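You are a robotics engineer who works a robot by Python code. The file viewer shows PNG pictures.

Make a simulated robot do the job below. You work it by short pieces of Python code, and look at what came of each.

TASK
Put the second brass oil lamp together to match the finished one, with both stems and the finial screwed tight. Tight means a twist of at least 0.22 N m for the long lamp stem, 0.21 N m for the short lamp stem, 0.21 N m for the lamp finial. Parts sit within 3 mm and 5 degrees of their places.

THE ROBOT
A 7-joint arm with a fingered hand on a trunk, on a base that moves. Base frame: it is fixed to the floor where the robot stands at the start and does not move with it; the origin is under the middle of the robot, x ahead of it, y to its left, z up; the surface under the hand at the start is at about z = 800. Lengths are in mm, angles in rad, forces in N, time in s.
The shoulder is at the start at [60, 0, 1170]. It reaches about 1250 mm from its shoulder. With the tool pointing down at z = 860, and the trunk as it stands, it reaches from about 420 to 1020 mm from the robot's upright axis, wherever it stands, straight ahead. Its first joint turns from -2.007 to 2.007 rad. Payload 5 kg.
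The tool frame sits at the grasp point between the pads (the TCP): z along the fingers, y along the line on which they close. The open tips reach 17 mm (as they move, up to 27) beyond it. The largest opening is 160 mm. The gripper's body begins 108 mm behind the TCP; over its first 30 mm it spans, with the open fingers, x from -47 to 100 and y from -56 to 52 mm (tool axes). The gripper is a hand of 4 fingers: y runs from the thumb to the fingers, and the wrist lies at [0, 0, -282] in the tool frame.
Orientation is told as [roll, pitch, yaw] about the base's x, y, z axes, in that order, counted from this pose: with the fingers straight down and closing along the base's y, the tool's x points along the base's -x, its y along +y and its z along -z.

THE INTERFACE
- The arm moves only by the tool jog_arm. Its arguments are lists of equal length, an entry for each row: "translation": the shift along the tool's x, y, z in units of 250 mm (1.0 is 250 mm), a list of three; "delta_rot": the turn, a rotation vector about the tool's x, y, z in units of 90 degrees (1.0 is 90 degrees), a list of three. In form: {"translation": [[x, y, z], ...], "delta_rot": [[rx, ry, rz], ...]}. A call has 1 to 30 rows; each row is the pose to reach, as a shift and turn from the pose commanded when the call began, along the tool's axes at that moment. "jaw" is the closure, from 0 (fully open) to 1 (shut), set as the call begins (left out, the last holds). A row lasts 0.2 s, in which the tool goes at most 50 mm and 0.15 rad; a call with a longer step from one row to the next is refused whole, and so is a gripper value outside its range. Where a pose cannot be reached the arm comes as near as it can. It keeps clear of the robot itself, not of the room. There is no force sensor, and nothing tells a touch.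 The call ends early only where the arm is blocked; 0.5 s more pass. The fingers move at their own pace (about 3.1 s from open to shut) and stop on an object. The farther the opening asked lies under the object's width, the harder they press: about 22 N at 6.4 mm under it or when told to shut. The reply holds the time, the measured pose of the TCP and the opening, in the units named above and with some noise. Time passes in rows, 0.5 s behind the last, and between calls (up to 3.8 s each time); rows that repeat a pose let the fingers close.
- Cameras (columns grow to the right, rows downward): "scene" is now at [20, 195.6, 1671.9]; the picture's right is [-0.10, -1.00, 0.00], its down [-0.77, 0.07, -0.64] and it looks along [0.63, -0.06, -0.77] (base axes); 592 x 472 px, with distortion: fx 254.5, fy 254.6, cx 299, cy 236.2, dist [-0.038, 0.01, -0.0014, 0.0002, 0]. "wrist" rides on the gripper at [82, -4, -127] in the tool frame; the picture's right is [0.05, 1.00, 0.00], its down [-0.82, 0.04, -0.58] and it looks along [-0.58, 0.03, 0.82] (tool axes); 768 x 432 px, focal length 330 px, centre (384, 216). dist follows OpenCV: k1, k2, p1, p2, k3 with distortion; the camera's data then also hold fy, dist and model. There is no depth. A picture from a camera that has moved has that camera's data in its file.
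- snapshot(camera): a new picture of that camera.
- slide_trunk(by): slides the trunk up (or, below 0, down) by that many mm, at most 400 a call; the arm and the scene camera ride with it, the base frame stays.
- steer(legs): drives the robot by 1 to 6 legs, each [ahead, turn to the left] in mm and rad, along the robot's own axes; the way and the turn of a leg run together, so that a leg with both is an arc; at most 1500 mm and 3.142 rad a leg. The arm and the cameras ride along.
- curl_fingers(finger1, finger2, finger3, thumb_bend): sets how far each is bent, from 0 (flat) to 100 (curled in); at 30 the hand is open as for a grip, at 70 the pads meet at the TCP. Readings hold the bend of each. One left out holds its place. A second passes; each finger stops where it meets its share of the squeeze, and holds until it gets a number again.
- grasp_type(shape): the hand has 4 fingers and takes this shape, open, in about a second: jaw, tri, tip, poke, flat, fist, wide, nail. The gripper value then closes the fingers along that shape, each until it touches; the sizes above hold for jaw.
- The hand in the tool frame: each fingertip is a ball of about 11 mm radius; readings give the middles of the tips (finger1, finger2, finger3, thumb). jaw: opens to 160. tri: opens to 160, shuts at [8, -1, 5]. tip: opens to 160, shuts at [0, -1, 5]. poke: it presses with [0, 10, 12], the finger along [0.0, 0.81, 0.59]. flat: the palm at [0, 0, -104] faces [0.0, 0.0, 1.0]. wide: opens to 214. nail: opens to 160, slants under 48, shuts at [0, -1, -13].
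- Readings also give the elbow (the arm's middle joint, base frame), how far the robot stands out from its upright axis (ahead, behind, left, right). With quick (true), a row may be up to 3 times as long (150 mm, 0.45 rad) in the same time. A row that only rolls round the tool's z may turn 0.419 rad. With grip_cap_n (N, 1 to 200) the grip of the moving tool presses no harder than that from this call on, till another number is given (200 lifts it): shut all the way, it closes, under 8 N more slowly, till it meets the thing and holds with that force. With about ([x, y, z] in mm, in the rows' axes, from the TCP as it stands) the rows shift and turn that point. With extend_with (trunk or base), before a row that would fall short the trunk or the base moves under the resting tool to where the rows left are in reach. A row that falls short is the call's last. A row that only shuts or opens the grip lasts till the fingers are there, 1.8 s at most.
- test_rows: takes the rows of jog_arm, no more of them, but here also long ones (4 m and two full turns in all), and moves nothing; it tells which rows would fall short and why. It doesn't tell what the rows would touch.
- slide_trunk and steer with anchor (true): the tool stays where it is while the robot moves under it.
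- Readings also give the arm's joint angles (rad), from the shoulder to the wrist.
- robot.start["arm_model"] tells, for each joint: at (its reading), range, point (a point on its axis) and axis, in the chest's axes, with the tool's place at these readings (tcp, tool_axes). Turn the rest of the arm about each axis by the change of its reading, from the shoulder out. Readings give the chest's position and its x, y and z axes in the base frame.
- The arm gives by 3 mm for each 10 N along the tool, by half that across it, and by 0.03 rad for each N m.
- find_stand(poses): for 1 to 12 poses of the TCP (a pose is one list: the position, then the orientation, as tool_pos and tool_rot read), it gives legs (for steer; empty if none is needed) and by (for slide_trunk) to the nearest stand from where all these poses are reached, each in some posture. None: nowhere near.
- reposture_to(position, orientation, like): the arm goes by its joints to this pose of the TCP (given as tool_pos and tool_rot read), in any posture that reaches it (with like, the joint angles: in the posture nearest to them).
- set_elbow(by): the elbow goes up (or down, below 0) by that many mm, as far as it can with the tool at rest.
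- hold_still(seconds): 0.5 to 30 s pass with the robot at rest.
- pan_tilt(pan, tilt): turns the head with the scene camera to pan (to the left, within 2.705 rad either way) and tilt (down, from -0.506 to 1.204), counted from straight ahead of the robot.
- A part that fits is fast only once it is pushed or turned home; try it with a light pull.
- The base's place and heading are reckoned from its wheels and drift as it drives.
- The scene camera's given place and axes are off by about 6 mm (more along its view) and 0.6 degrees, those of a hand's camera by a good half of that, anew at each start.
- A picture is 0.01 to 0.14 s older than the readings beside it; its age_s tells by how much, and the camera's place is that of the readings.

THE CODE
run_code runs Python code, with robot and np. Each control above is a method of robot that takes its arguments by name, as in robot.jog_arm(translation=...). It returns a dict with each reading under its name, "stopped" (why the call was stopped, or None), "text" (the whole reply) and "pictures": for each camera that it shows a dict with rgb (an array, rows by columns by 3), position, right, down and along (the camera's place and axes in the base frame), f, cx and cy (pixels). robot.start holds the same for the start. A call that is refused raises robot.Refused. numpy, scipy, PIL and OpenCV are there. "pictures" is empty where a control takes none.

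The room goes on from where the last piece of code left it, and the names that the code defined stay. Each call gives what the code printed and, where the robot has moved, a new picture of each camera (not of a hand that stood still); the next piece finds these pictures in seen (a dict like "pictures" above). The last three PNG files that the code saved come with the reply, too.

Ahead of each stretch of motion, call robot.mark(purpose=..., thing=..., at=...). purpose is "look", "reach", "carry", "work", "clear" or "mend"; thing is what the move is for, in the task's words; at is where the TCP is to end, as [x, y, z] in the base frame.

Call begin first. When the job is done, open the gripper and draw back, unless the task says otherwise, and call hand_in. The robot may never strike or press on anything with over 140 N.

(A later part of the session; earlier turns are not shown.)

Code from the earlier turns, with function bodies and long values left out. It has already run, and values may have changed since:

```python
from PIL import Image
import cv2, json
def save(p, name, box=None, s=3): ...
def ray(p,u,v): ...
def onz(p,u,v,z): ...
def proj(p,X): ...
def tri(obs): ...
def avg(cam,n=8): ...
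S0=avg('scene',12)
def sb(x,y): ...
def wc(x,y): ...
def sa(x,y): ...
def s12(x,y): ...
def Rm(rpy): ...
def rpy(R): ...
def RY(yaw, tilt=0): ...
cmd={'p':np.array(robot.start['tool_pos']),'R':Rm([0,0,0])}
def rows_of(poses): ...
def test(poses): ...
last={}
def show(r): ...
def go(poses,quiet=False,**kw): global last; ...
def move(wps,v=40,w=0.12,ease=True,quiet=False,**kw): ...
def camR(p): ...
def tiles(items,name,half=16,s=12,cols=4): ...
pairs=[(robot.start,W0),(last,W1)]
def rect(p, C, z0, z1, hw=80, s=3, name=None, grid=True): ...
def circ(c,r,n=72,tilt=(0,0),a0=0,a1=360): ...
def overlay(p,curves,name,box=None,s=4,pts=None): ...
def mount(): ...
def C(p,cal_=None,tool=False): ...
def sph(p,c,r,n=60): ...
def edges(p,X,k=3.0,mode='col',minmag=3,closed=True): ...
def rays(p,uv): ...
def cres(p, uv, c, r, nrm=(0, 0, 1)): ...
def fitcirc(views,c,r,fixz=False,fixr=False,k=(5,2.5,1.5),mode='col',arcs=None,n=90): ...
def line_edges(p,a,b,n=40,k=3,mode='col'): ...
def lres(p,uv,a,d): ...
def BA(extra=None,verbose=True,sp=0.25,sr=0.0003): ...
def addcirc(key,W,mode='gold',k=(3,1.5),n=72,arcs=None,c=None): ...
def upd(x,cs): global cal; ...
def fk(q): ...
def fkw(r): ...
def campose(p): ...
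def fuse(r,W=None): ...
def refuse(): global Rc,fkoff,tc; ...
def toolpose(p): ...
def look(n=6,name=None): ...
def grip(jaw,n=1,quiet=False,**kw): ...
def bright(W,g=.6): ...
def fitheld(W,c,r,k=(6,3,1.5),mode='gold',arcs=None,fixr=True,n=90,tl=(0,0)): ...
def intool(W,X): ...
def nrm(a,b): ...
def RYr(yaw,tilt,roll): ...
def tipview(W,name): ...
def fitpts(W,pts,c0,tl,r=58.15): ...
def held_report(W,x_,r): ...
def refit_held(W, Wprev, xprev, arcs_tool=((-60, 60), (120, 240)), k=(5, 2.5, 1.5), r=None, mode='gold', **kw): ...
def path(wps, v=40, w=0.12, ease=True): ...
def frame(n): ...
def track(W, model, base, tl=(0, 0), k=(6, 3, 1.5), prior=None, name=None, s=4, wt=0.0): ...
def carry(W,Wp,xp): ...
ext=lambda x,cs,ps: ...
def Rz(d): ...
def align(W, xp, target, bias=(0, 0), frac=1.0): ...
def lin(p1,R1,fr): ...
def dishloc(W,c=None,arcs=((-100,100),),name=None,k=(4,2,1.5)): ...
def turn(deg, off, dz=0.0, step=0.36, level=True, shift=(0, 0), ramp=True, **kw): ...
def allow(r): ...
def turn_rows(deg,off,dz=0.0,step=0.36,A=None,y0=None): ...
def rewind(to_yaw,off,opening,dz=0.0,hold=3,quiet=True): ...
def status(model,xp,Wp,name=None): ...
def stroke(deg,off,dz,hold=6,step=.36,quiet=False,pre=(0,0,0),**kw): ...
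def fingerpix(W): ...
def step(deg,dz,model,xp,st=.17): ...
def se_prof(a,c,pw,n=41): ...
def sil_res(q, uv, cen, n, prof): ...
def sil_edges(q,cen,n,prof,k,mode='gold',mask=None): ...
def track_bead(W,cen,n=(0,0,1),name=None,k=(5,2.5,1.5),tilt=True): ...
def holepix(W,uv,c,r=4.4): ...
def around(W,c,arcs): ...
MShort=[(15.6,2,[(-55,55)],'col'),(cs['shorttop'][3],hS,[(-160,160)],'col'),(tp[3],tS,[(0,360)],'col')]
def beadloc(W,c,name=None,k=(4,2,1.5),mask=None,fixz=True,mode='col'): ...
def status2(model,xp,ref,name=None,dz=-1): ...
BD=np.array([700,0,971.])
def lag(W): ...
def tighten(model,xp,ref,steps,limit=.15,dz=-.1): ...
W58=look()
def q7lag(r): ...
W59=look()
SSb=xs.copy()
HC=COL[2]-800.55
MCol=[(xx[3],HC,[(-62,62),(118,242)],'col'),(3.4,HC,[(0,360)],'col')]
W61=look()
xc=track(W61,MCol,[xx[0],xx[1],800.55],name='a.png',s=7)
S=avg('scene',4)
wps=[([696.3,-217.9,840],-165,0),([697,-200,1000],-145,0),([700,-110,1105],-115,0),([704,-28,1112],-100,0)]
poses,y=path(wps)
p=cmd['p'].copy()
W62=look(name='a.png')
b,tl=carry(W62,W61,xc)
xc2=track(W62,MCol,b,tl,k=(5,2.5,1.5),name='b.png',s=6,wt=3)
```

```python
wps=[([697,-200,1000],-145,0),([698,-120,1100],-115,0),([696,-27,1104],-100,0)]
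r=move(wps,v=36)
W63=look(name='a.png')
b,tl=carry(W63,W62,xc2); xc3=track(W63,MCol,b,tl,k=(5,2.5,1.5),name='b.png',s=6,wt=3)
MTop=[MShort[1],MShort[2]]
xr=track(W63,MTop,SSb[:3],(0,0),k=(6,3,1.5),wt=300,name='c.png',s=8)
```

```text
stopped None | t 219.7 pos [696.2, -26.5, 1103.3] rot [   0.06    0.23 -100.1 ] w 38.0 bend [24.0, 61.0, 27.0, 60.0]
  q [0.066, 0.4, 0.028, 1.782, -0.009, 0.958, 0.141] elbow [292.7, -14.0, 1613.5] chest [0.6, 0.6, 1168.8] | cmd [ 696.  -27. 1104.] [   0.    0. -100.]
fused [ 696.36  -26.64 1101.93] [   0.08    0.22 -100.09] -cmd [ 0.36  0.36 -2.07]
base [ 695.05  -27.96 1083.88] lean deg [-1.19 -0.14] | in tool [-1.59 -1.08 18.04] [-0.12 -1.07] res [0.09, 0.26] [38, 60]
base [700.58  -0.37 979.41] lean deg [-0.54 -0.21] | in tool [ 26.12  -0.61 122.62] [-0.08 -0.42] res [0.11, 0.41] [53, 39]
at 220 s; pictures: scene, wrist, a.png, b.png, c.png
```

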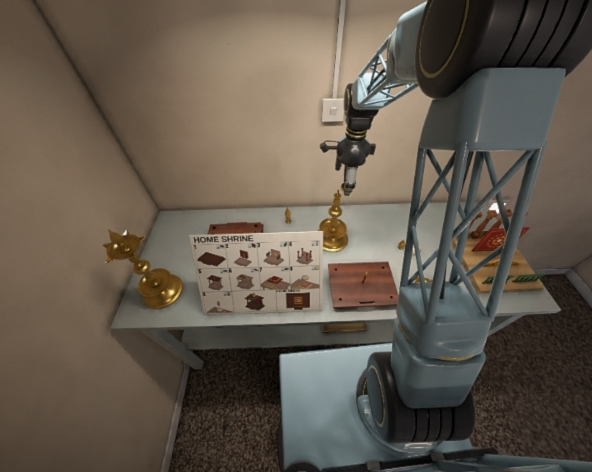

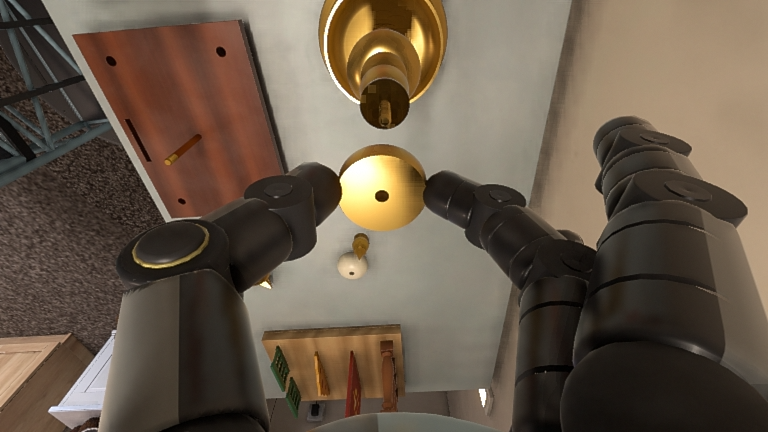

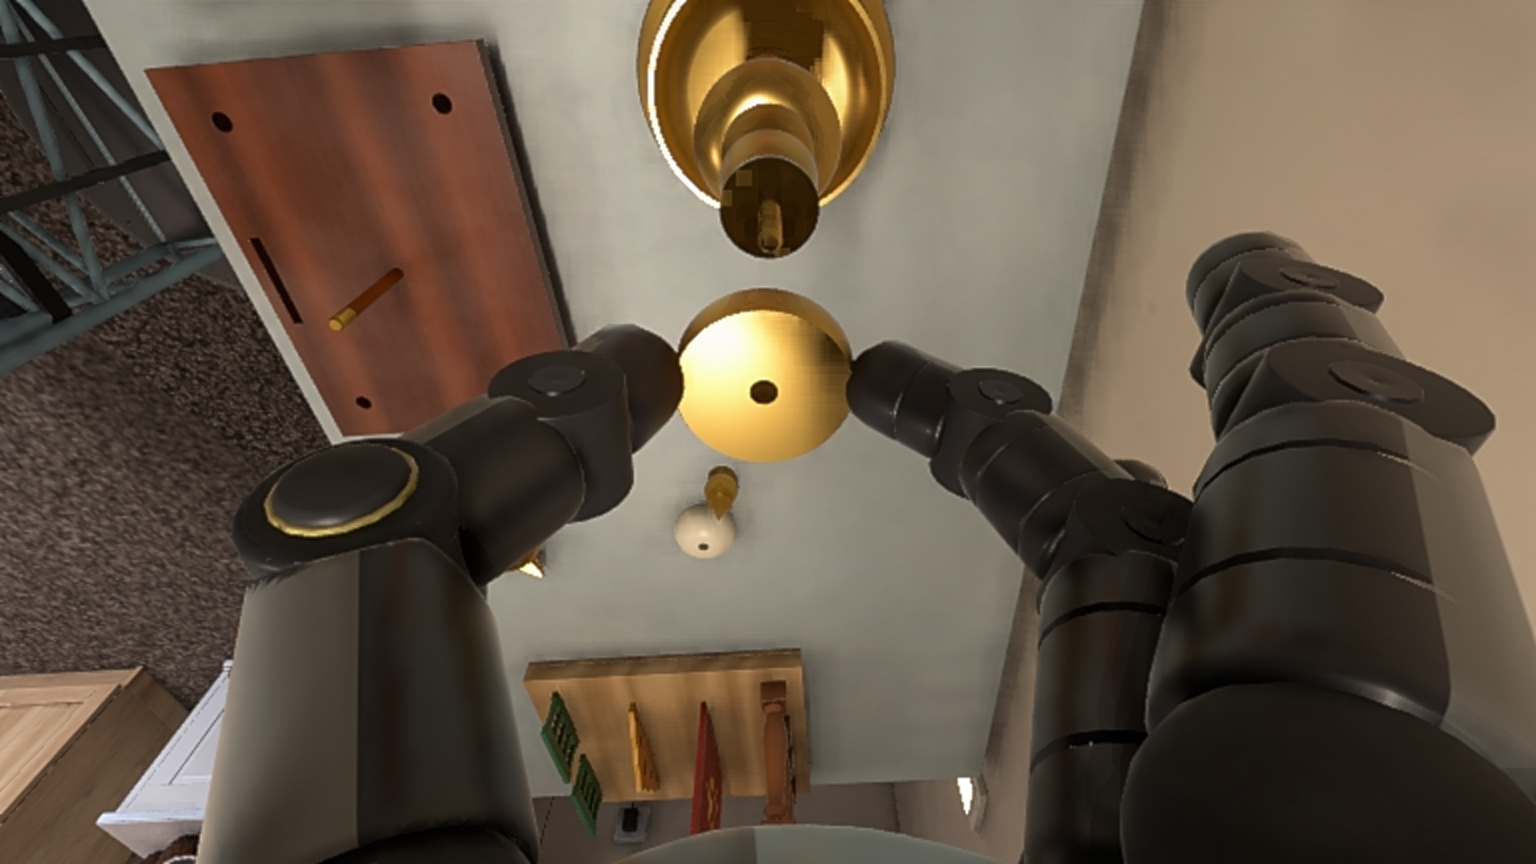

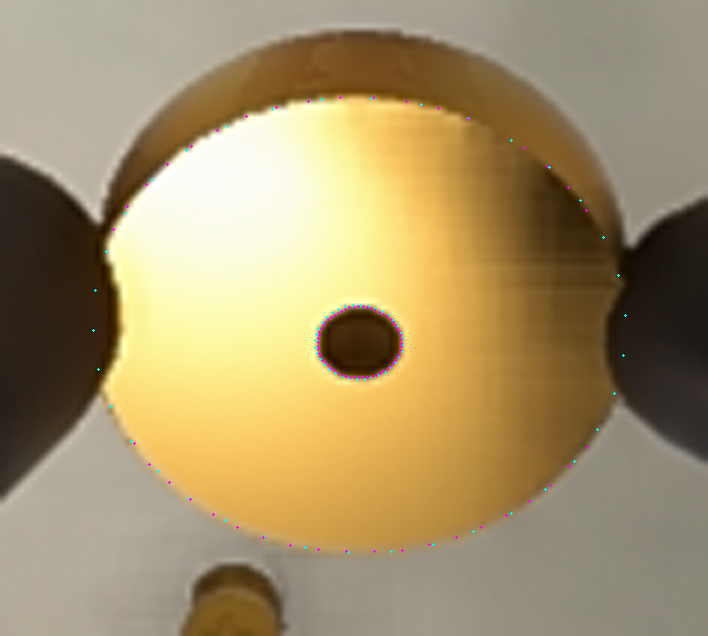

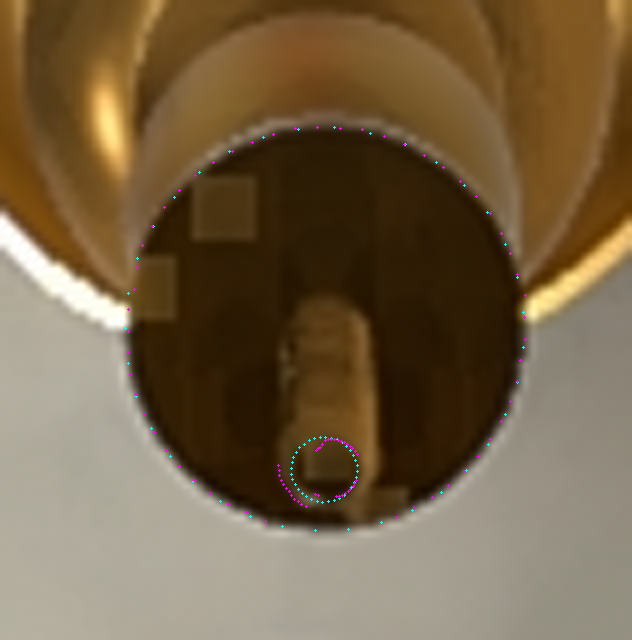

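```python
q=C(W63)
for z in (1051.3,1052.3,1053.3):
    x_,E,m=fitcirc([q],[700,0,z],13.5,fixz=True,n=60,k=(4,2,1.5)); print(z,x_,m,'tool',intool(W63,x_[:3]))
# bowl of earlier views for comparison
for nm,Wv in (('59',W59),('58',W58)):
    print(nm,Wv['P'])
print('collar tool', intool(W62,xc2[:3]), intool(W61,xc[:3]))
print('hole px',holepix(W63,(381.5,196),xc3[2]+HC,3.3),holepix(W62,(381.5,196),xc2[2]+HC,3.4))
print(last['tool_pos'],fkw(last) if False else '')
x_,E,m=fitcirc([q],[700,0,873.5],58.17,fixz=False,fixr=True,n=90,k=(4,2,1.5),arcs=[around(W63,np.array([700,0,873.]),[(95,150),(210,265)])]); print('dish',x_,m)
```

```text
1051.3 [ 700.     -0.18 1051.3    13.37] 0.07300826976718693 tool [26.49 -1.12 50.73]
1052.3 [ 700.03    0.11 1052.3    13.3 ] 0.07298064600952228 tool [26.79 -1.14 49.73]
1053.3 [ 700.06    0.41 1053.3    13.22] 0.07298191074610177 tool [27.09 -1.16 48.73]
59 [ 699.75    1.48 1024.47]
58 [ 700.19    0.2  1025.8 ]
collar tool [-1.05 -1.11 17.19] [-0.96 -1.07 16.86]
hole px [381.46 195.7 ] [381.84 196.  ]
[696.2, -26.5, 1103.3] 
dish [700.44  -2.27 855.58  58.17] 0.05001672303830241
at 220 s; pictures: none, as the robot has not moved
```

```python
b63=beadloc(W63,BD,name='c.png',mask=lambda E:E[:,1]<62); print('bead',b63)
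d=W63['Rt']@np.array([27.8,-0.05,0]); d[2]=-3
r=go(lin(cmd['p']+d,cmd['R'],[.3,.75,1]))
W64=look(name='a.png')
b,tl=carry(W64,W62,xc2); xc4=track(W64,MCol,b,tl,k=(5,2.5,1.5),wt=3)
b64=beadloc(W64,BD,mask=lambda E:E[:,1]<105); print('bead',b64)
q=C(W64); x_,E,m=fitcirc([q],[700,0.1,1052.3],13.3,fixz=True,fixr=True,n=90,k=(4,2,1.5),arcs=[around(W64,np.array([700,0,1052.]),[(-40,40)])]); print(x_,m,intool(W64,x_[:3]))
overlay(bright(q),[circ(x_[:3],13.3,48)],'b.png',box=(330,70,440,240),s=6,pts=E[0])
```

```text
bead (array([700.32,   0.75, 971.  ]), 0.23792617485128176)
stopped None | t 220.7 pos [702.2, 1.7, 1100.4] rot [   0.06    0.4  -100.21] w 38.0 bend [24.0, 61.0, 27.0, 60.0]
  q [0.028, 0.408, 0.037, 1.773, -0.01, 0.958, 0.19] elbow [298.1, -5.3, 1613.7] chest [0.6, 0.5, 1168.8] | cmd [ 700.82    0.38 1101.  ] [   0.    0. -100.]
fused [ 701.28    2.02 1100.19] [   0.09    0.36 -100.18] -cmd [ 0.45  1.64 -0.81]
base [ 700.01    1.08 1082.52] lean deg [-1.24 -0.68] | in tool [-1.26 -1.11 17.66] [-0.53 -1.01] res [0.11, 0.27] [39, 60]
bead (array([700.81,   1.47, 971.  ]), 0.4901987583671712)
[ 700.68    0.52 1052.3    13.3 ] 0.05243435453180938 [-1.89 -0.39 47.88]
at 221 s; pictures: scene, wrist, c.png, a.png, b.png
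```

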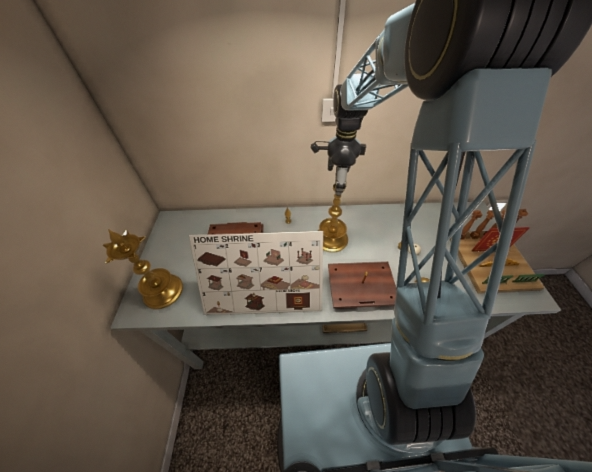

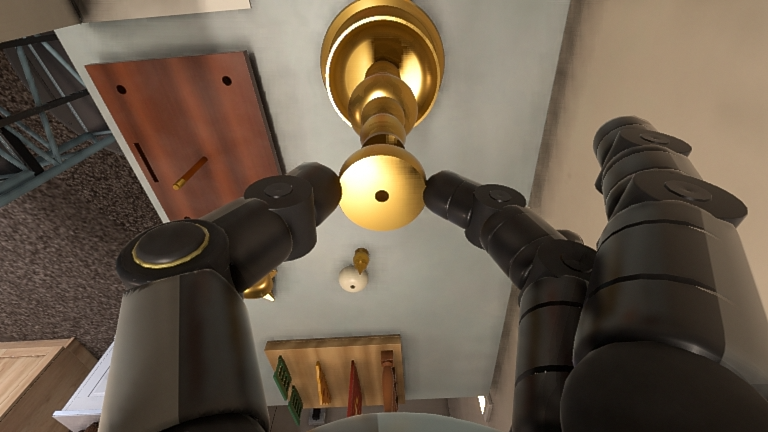

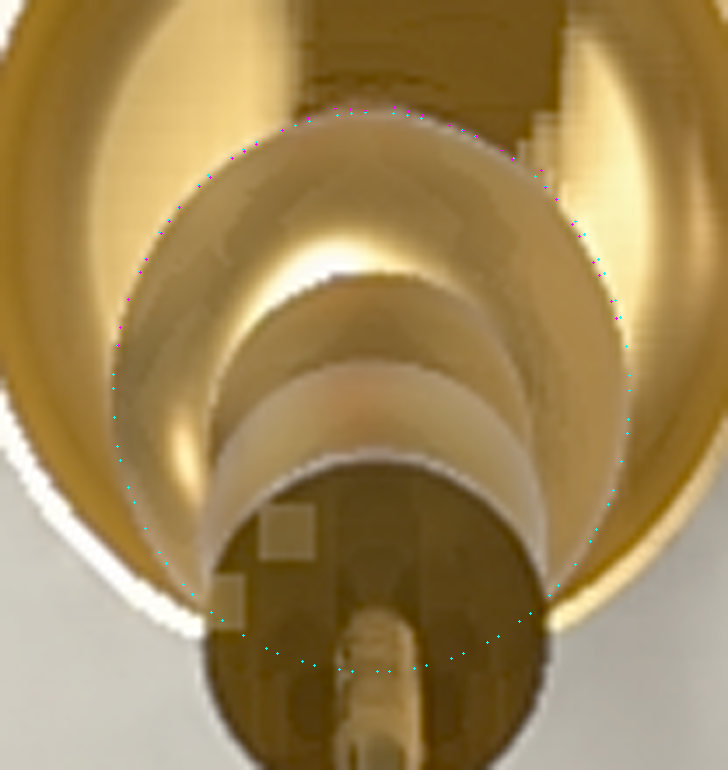

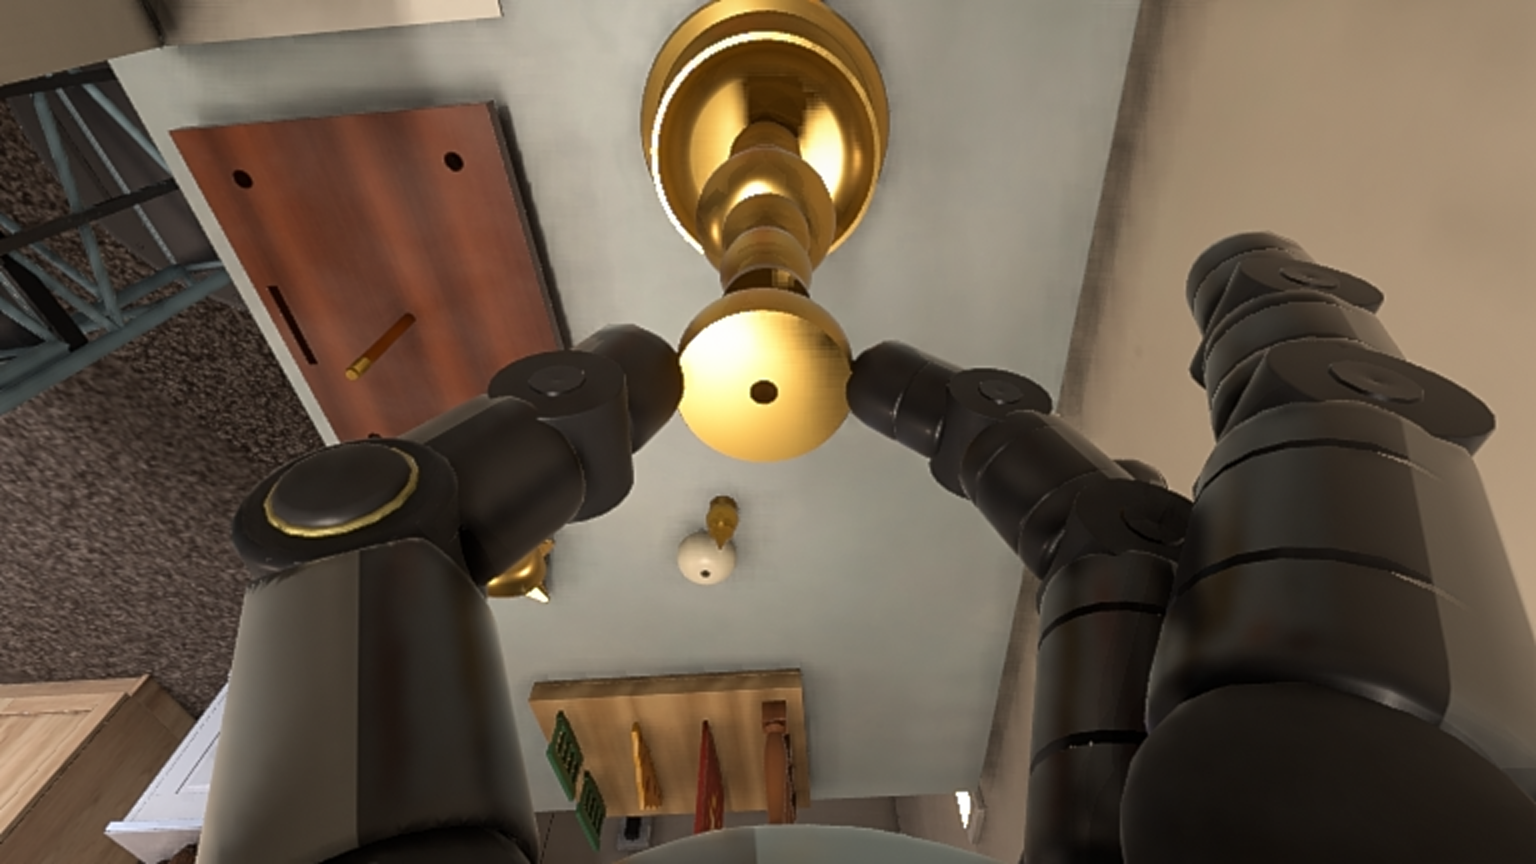

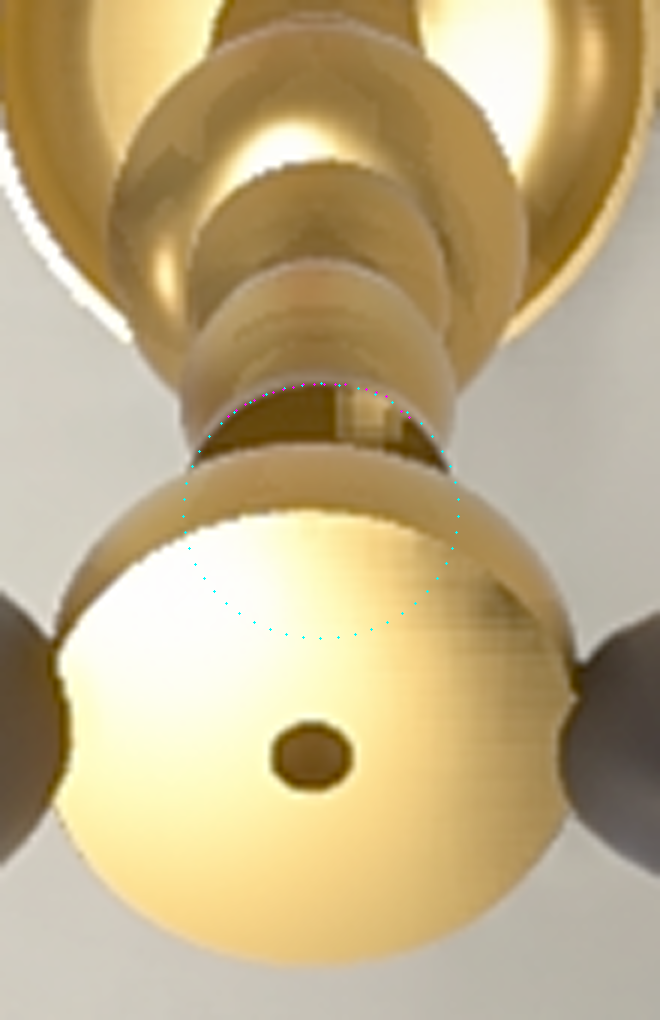

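```python
p=cmd['p']+[0.45,-0.7,0]
r=go([(p+[0,0,-d],cmd['R']) for d in (1.5,4,7,10,14)])
W65=look(name='a.png')
b,tl=carry(W65,W62,xc2); xc5=track(W65,MCol,b,tl,k=(5,2.5,1.5),wt=3,name='b.png',s=6)
b65=beadloc(W65,BD,mask=lambda E:E[:,1]<112); print('bead',b65)
```

```text
stopped None | t 222.2 pos [700.7, 1.4, 1087.8] rot [   0.17    0.34 -100.21] w 38.4 bend [24.0, 61.0, 27.0, 60.0]
  q [0.03, 0.421, 0.037, 1.785, -0.01, 0.932, 0.187] elbow [302.2, -7.2, 1605.9] chest [0.8, 0.6, 1168.8] | cmd [ 701.27   -0.32 1087.  ] [   0.    0. -100.]
fused [ 701.32    1.33 1086.82] [   0.12    0.4  -100.18] -cmd [ 0.05  1.66 -0.18]
base [ 700.17    0.16 1068.54] lean deg [-1.95 -0.99] | in tool [-1.48 -0.96 18.27] [-0.92 -1.62] res [0.11, 0.19] [39, 49]
bead (array([700.7 ,   0.72, 971.  ]), 0.3270098389897669)
at 222 s; pictures: scene, wrist, a.png, b.png
```

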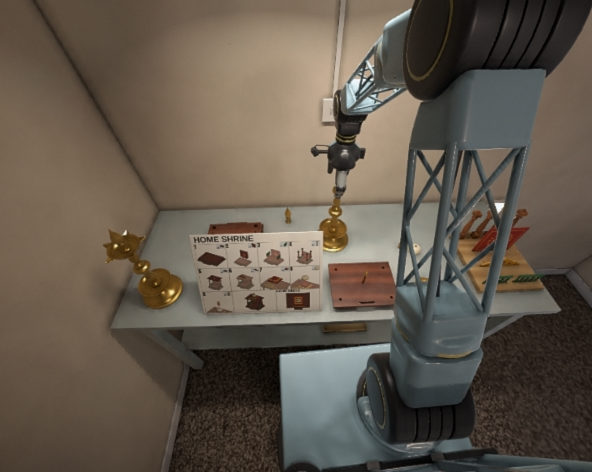

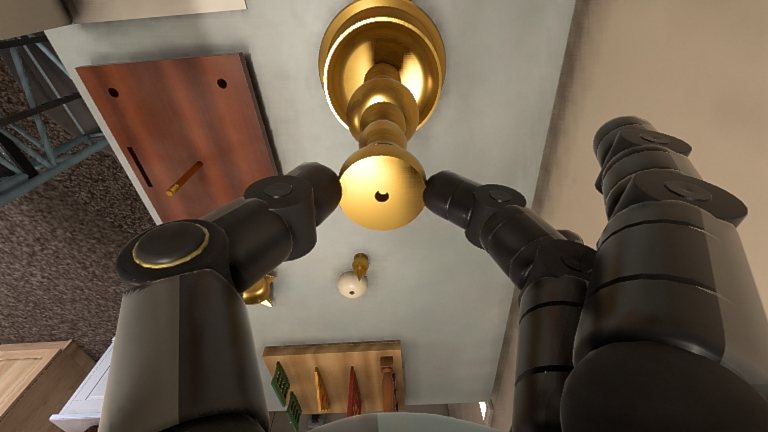

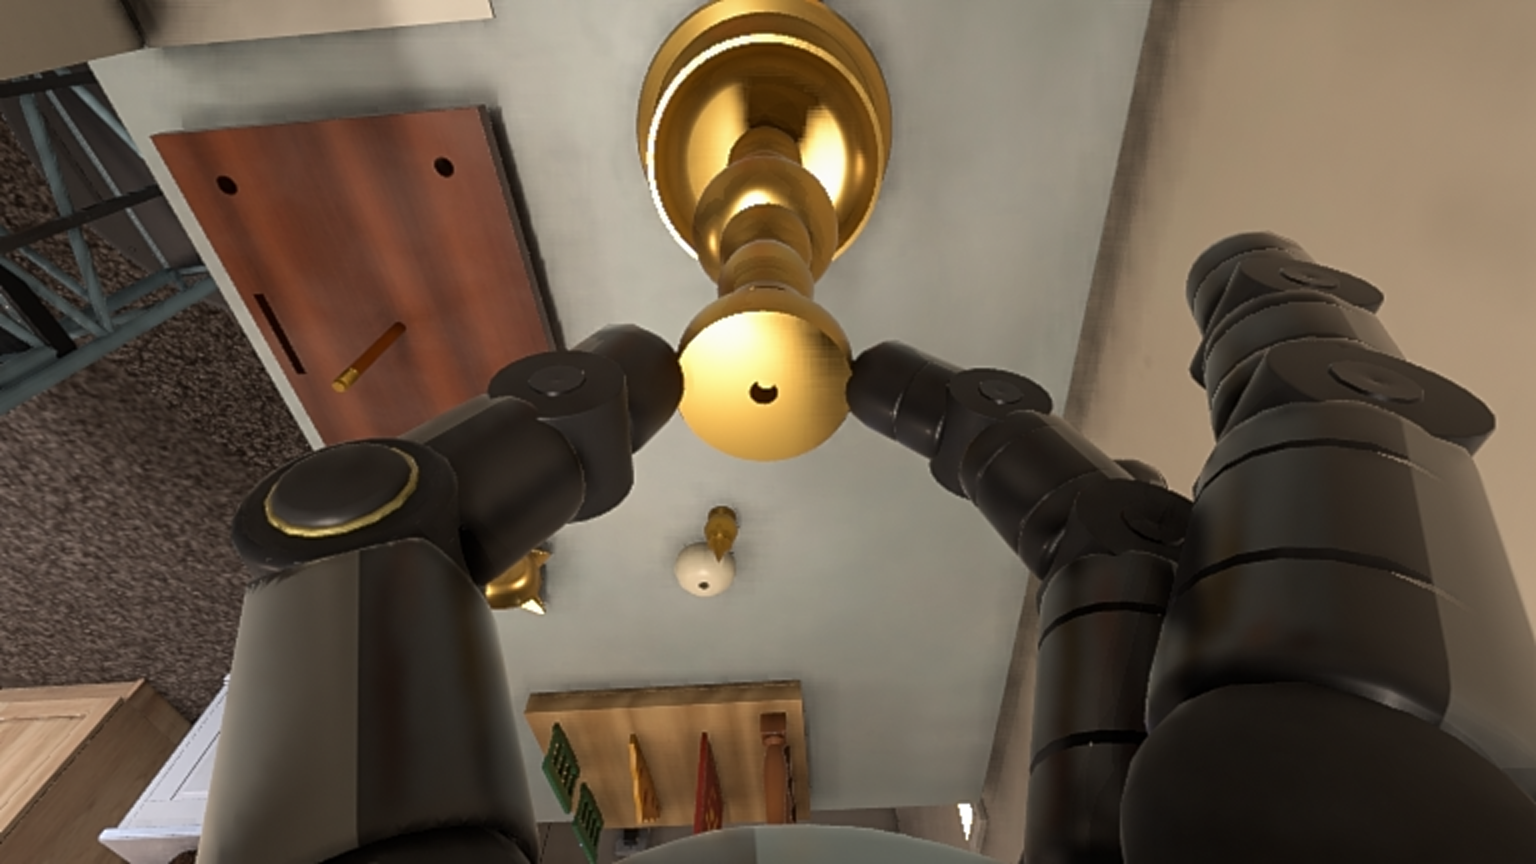

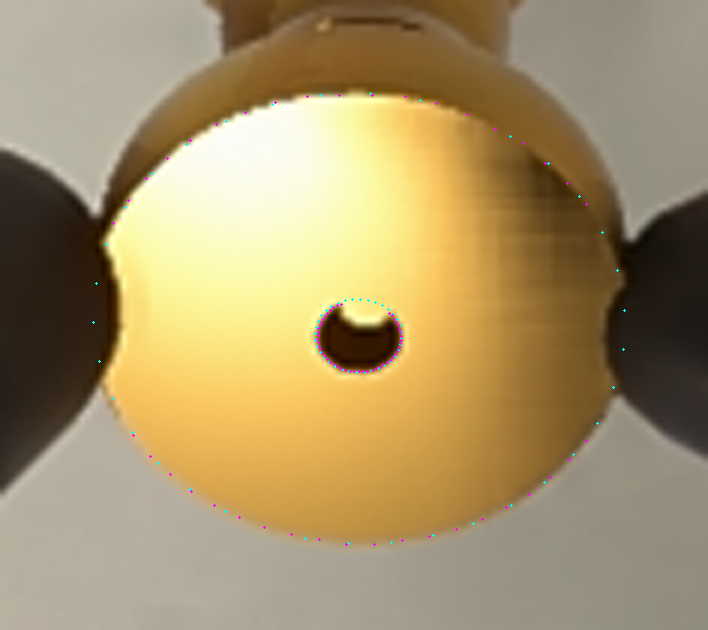

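```python
p=cmd['p']+[0.1,0,0]
r=go([(p+[0,0,-d],cmd['R']) for d in (3,8,13,16,17.8)])
W66=look(name='a.png')
b,tl=carry(W66,W62,xc2); xc6=track(W66,MCol[:1],b,tl,k=(5,2.5,1.5),wt=3,name='b.png',s=6)
b66=beadloc(W66,BD,mask=lambda E:E[:,1]<118); print('bead',b66)
```

```text
stopped None | t 223.4 pos [700.9, 1.5, 1070.6] rot [   0.17    0.34 -100.21] w 38.5 bend [24.0, 61.0, 27.0, 60.0]
  q [0.03, 0.44, 0.035, 1.799, -0.01, 0.901, 0.187] elbow [309.3, -6.4, 1601.5] chest [0.4, 0.8, 1168.9] | cmd [ 701.37   -0.32 1069.2 ] [   0.    0. -100.]
fused [ 700.56    0.73 1069.96] [   0.11    0.4  -100.2 ] -cmd [-0.81  1.05  0.76]
base [ 699.53   -0.05 1052.98] lean deg [-1.33 -0.08] | in tool [-1.07 -0.91 16.96] [ 0.08 -1.18] res [0.05] [38]
bead (array([699.83,   0.49, 971.  ]), 0.3006892509630479)
at 223 s; pictures: scene, wrist, a.png, b.png
```

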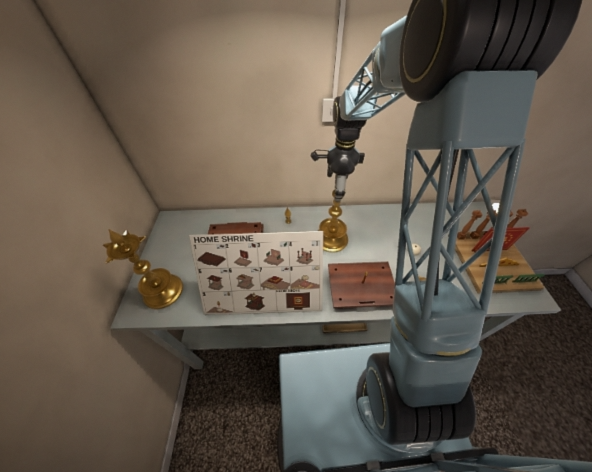

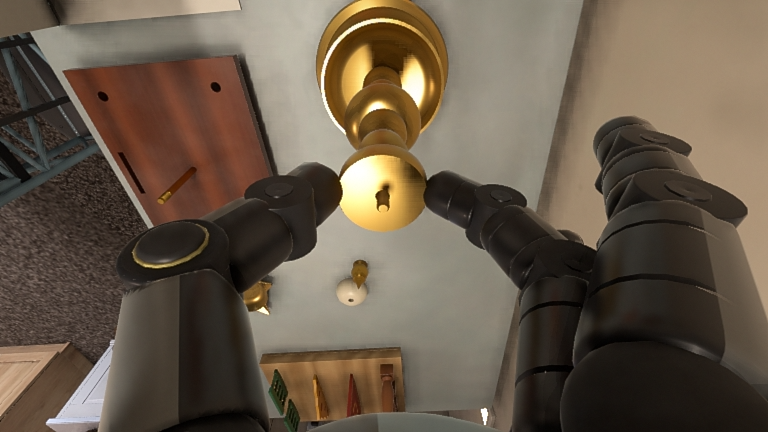

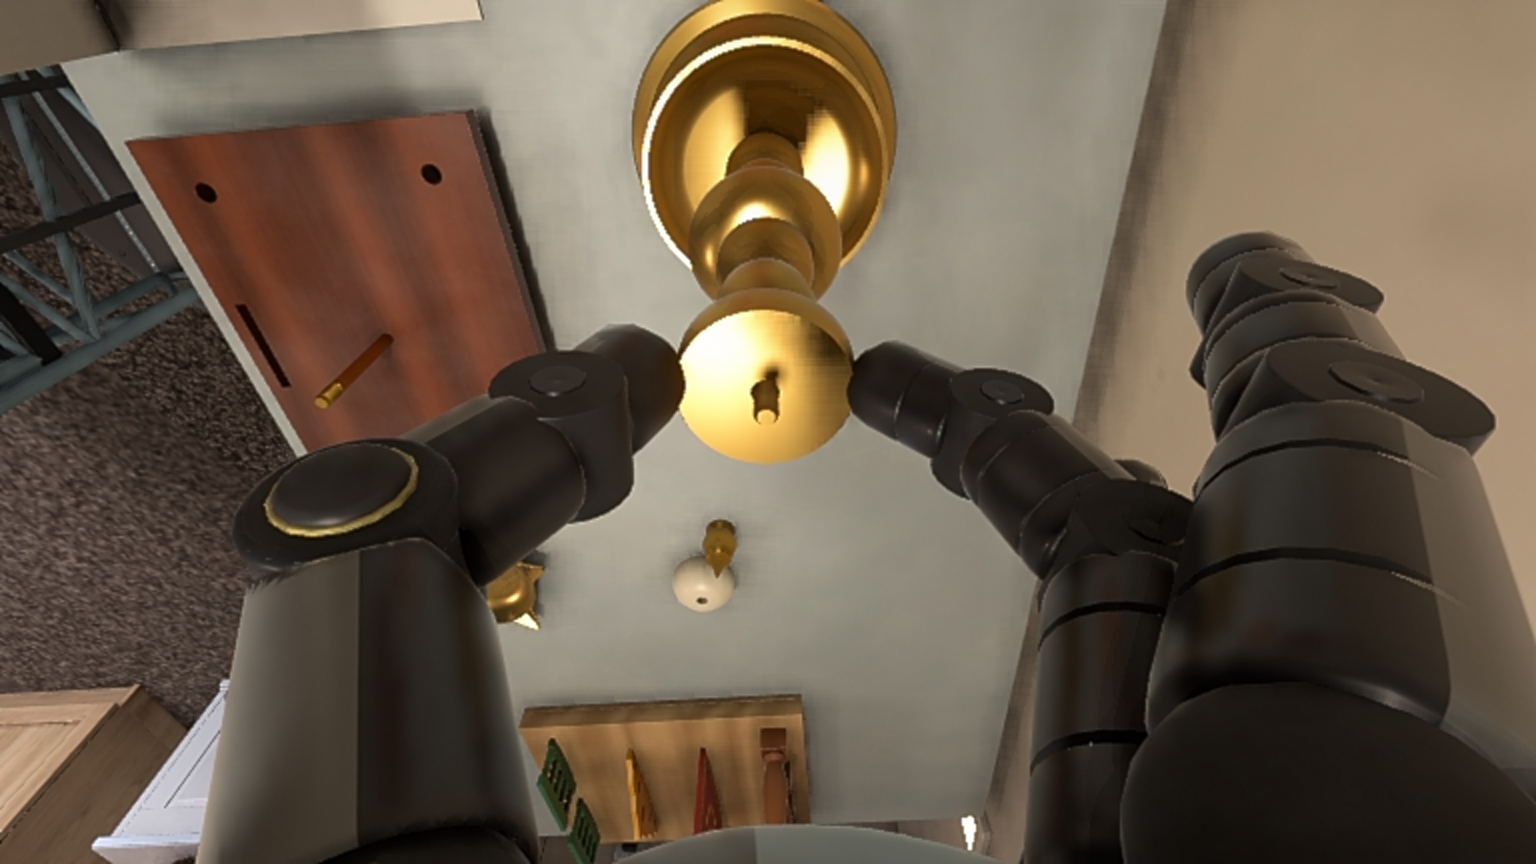

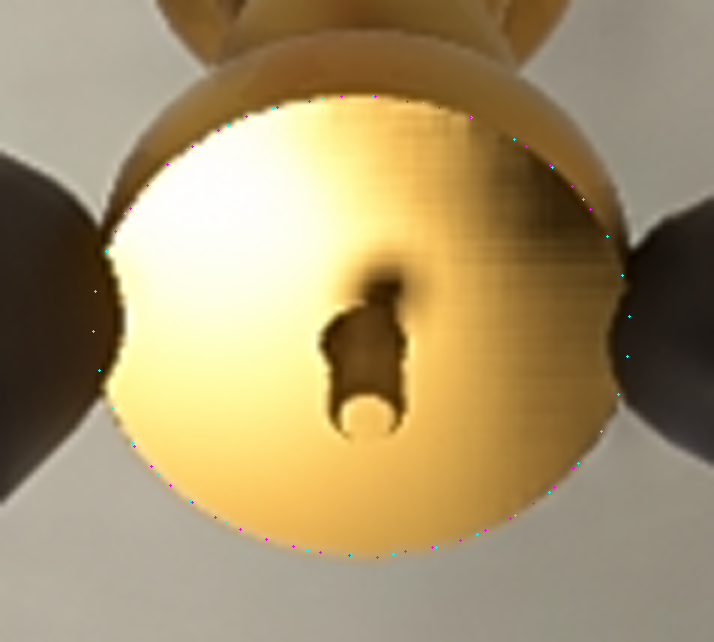

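```python
B0=np.array([420,-320,810.])
cands=[]
for i,(r_,Wv) in enumerate(pairs):
    if 'P' not in Wv: continue
    q=C(Wv); 
    if (B0-q['position'])@q['along']<50: continue
    uv=proj(q,B0)[0]
    if 0<uv[0]<768 and 0<uv[1]<432: cands.append((i,q,uv,np.linalg.norm(B0-q['position'])))
print([(i,np.round(uv),round(d)) for i,q,uv,d in cands])
tiles([(q,uv) for i,q,uv,d in cands][:24],'a.png',half=50,s=3,cols=6)
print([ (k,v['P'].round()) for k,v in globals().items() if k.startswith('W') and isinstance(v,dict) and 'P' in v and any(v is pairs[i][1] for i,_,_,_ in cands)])
```

```text
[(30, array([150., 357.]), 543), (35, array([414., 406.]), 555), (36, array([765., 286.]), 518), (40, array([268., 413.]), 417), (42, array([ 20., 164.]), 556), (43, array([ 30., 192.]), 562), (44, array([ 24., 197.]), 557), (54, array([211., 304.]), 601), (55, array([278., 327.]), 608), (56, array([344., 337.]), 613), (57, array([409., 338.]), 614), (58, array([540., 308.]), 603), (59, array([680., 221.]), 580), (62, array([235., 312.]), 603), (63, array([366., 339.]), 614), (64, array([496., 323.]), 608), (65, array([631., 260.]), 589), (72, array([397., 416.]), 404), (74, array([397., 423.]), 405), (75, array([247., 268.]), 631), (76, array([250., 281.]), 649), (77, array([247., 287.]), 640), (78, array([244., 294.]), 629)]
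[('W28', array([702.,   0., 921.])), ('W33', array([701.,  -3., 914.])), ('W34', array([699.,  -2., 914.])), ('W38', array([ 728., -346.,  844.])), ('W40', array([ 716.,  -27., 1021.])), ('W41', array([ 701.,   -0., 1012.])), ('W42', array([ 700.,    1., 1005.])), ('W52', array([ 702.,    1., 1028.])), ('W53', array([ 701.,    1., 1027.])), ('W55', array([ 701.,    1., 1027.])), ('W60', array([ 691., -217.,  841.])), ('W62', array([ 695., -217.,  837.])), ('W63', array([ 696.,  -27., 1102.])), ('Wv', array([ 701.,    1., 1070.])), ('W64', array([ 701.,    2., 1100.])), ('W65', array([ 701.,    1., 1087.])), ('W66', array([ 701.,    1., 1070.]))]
at 223 s; pictures: a.png
```

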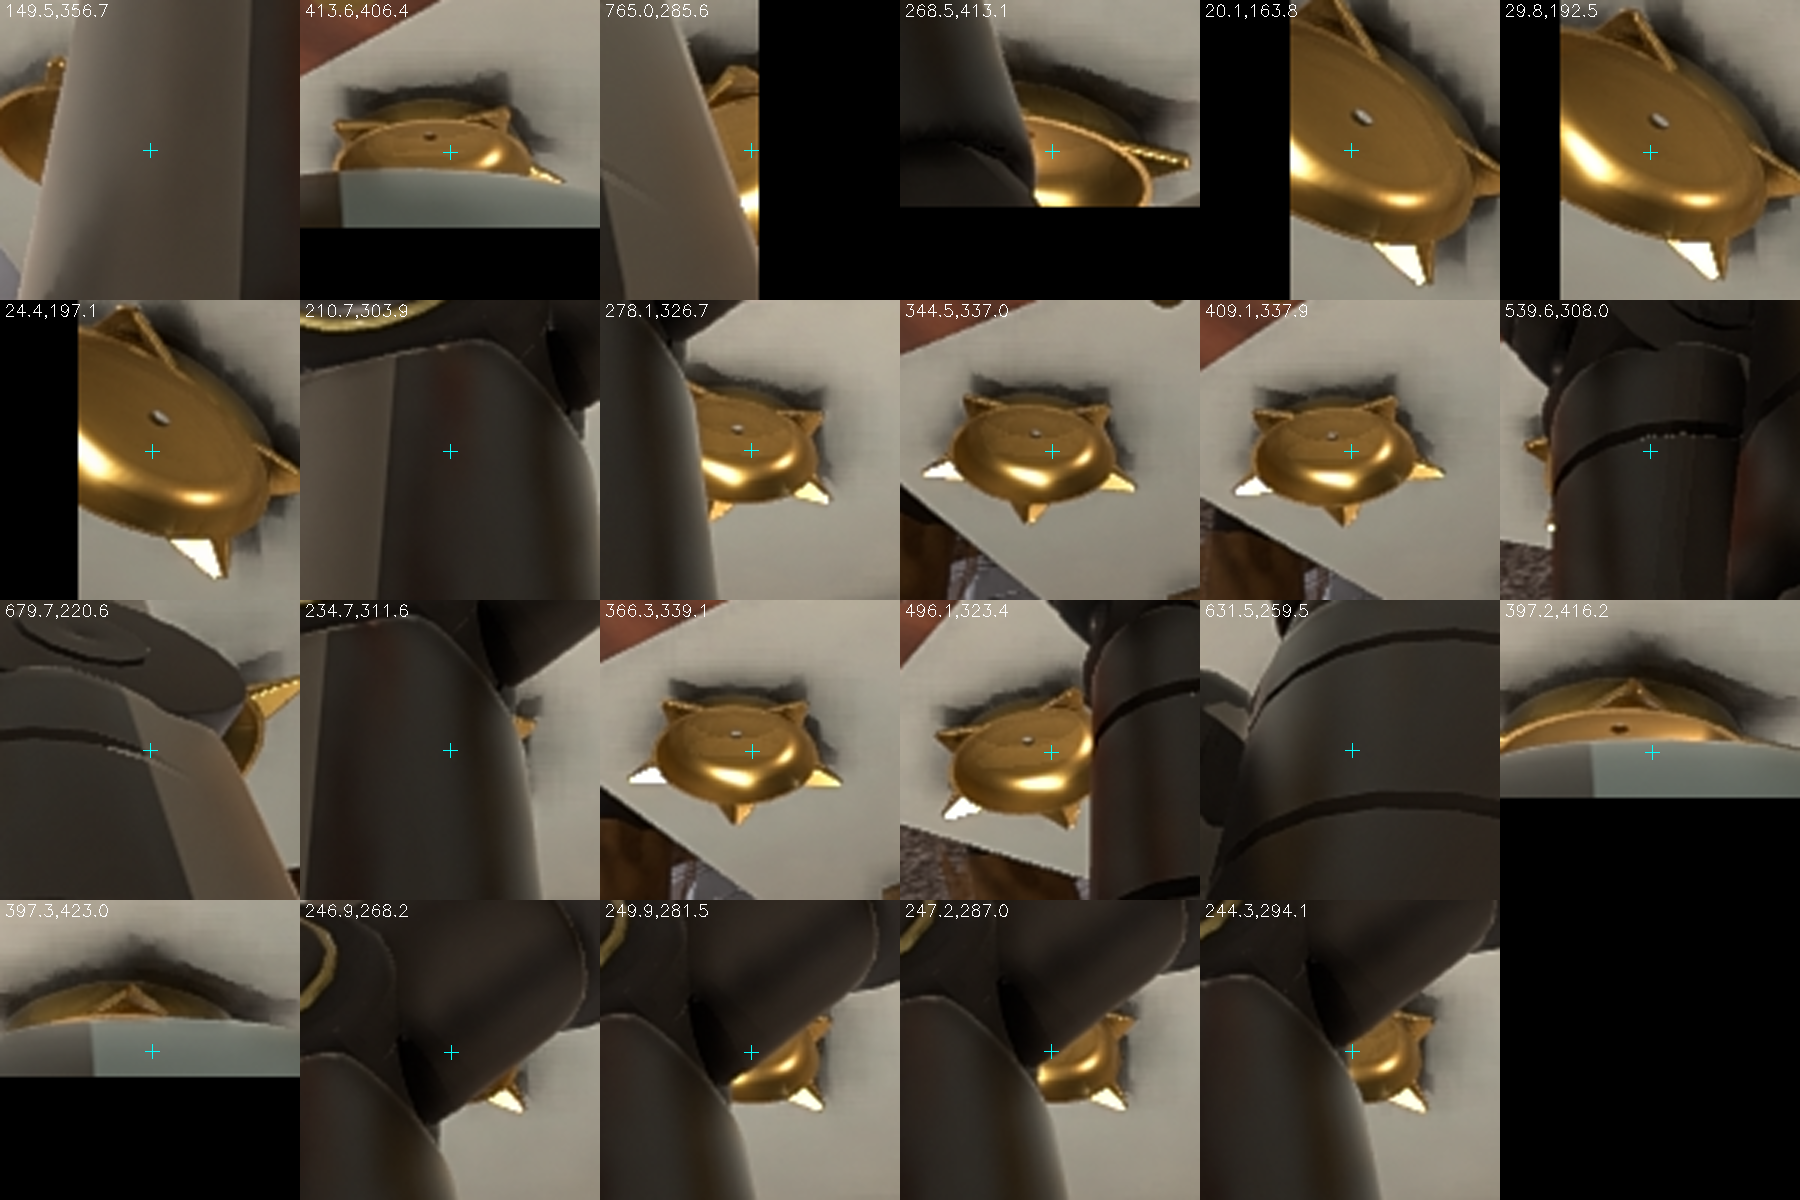

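```python
V={i:q for i,q,uv,d in cands}
def tp_(i,x,y):  # tile px -> image px
    k=[c[0] for c in cands].index(i); uv=cands[k][2]; u0,v0=int(round(uv[0]))-50,int(round(uv[1]))-50
    return (u0+(x-300*(k%6)+.5)/3-.5, v0+(y-300*(k//6)+.5)/3-.5)
for i,(x,y) in {42:(1362,116),43:(1658,120),44:(158,417),56:(1035,434),57:(1332,436),63:(735,734)}.items():
    print(i,onz(V[i],*tp_(i,x,y),803.5))
for z in (818,822,826):
  print(z)
  for i,pts in {56:[(964,398),(1111,404),(1136,490),(1030,524),(922,476)],63:[(664,703),(806,704),(842,785),(737,824),(627,781)]}.items():
    P=np.array([onz(V[i],*tp_(i,x,y),z) for x,y in pts]); c=P.mean(0); print(i,c,np.linalg.norm(P-c,axis=1),np.degrees(np.arctan2(*(P-c).T[[1,0]])))
x_,E,m=fitcirc([V[56],V[63],V[57],V[44]],[430,-302,820],46,k=(4,2,1.5),arcs=[None,None,None,None]); print(x_,m)
ims=[cv2.resize(overlay(V[i],[circ(x_[:3],x_[3],48)],None,s=8,pts=e),(800,560)) for i,e in zip((56,63,57,44),E)]
Image.fromarray(np.vstack([np.hstack(ims[:2]),np.hstack(ims[2:])])).save('a.png')
```

```text
42 [ 418.43 -308.02  803.5 ]
43 [ 417.53 -308.97  803.5 ]
44 [ 416.86 -308.6   803.5 ]
56 [ 415.17 -308.64  803.5 ]
57 [ 415.98 -308.71  803.5 ]
63 [ 416.52 -308.43  803.5 ]
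818
56 [ 412.81 -312.34  818.  ] [64.99 68.59 64.91 64.25 66.54] [  87.66   15.5   -58.77 -128.31  160.09]
63 [ 413.96 -313.07  818.  ] [64.6  65.84 65.71 63.63 66.41] [  87.16   15.12  -57.92 -128.54  159.03]
822
56 [ 416.72 -307.83  822.  ] [64.22 67.78 64.14 63.49 65.76] [  87.66   15.5   -58.77 -128.31  160.09]
63 [ 417.92 -308.59  822.  ] [63.83 65.06 64.93 62.88 65.62] [  87.16   15.12  -57.92 -128.54  159.03]
826
56 [ 420.63 -303.31  826.  ] [63.46 66.97 63.37 62.73 64.97] [  87.66   15.5   -58.77 -128.31  160.09]
63 [ 421.88 -304.1   826.  ] [63.07 64.28 64.16 62.13 64.84] [  87.16   15.12  -57.92 -128.54  159.03]
[ 441.18 -286.88  835.7    45.91] 0.782117143512009
at 223 s; pictures: a.png
```

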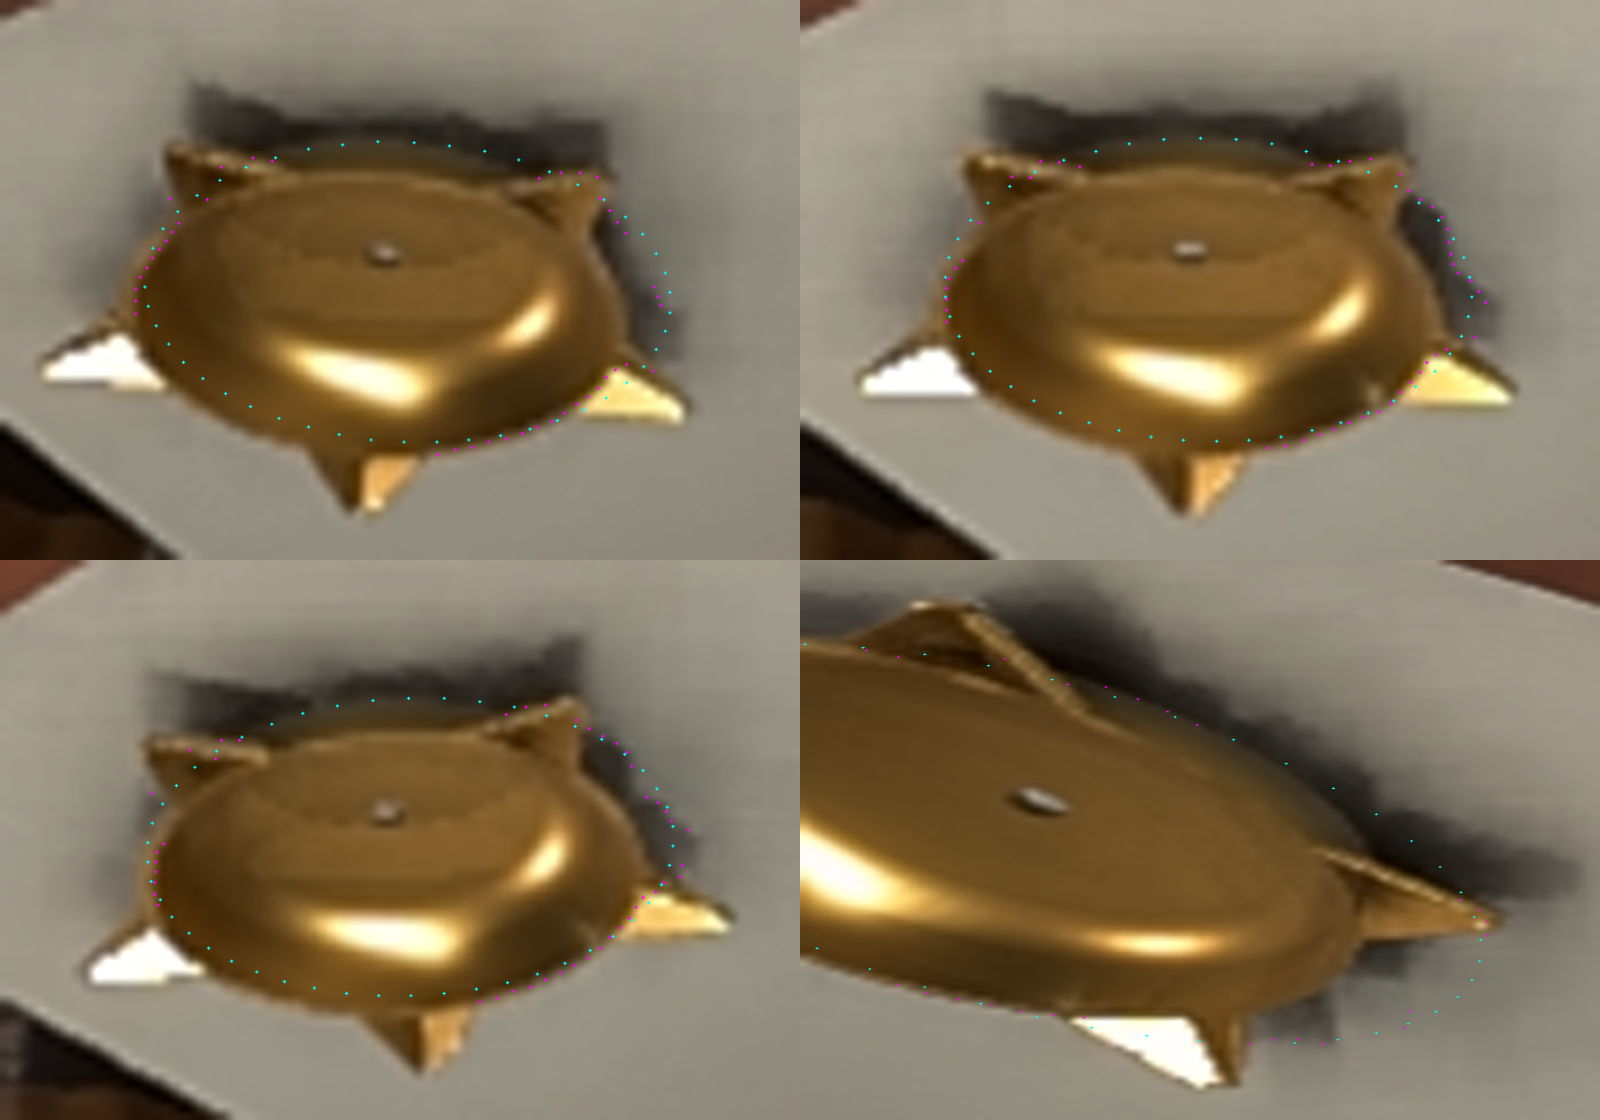

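```python
def topview(q,c,z,hw=150,s=3):
    a=np.arange(-hw,hw,1/s); X,Y=np.meshgrid(-a,-a,indexing='ij')
    P=np.stack([c[0]+X,c[1]+Y,0*X+z],-1).reshape(-1,3)
    uv=proj(q,P).reshape(*X.shape,2).astype(np.float32)
    im=cv2.remap(np.ascontiguousarray(q['rgb']),uv[...,0],uv[...,1],cv2.INTER_CUBIC)
    for t in range(-int(hw//50)*50,int(hw)+1,50):
        k=int((hw-t)*s); cv2.line(im,(0,k),(14,k),(0,255,255),1); cv2.putText(im,str(int(c[0]+t)),(16,k+4),cv2.FONT_HERSHEY_SIMPLEX,.45,(255,255,255),1)
        cv2.line(im,(k,0),(k,14),(0,255,255),1); cv2.putText(im,str(int(c[1]+t)),(k-14,28),cv2.FONT_HERSHEY_SIMPLEX,.45,(255,255,255),1)
    return im
Image.fromarray(np.hstack([topview(V[63],(450,-300),801,200,2),topview(V[63],(450,-300),821.5,200,2)])).save('a.png')
Image.fromarray(np.hstack([topview(S,(500,675),1086,110,3.5),topview(S0 if 'rgb' in S0 else S,(500,675),1086,110,3.5)])).save('b.png')
L=[]
for i,(r_,Wv) in enumerate(pairs):
    if 'P' not in Wv: continue
    q=C(Wv); X=np.array([508,675,1085.])
    if (X-q['position'])@q['along']<50: continue
    uv=proj(q,X)[0]
    if 0<uv[0]<768 and 0<uv[1]<432: L.append((i,uv.round(),q['position'].round()))
print(L)
```

```text
[(2, array([483., 387.]), array([ 804.,  216., 1153.]))]
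at 223 s; pictures: a.png, b.png
```

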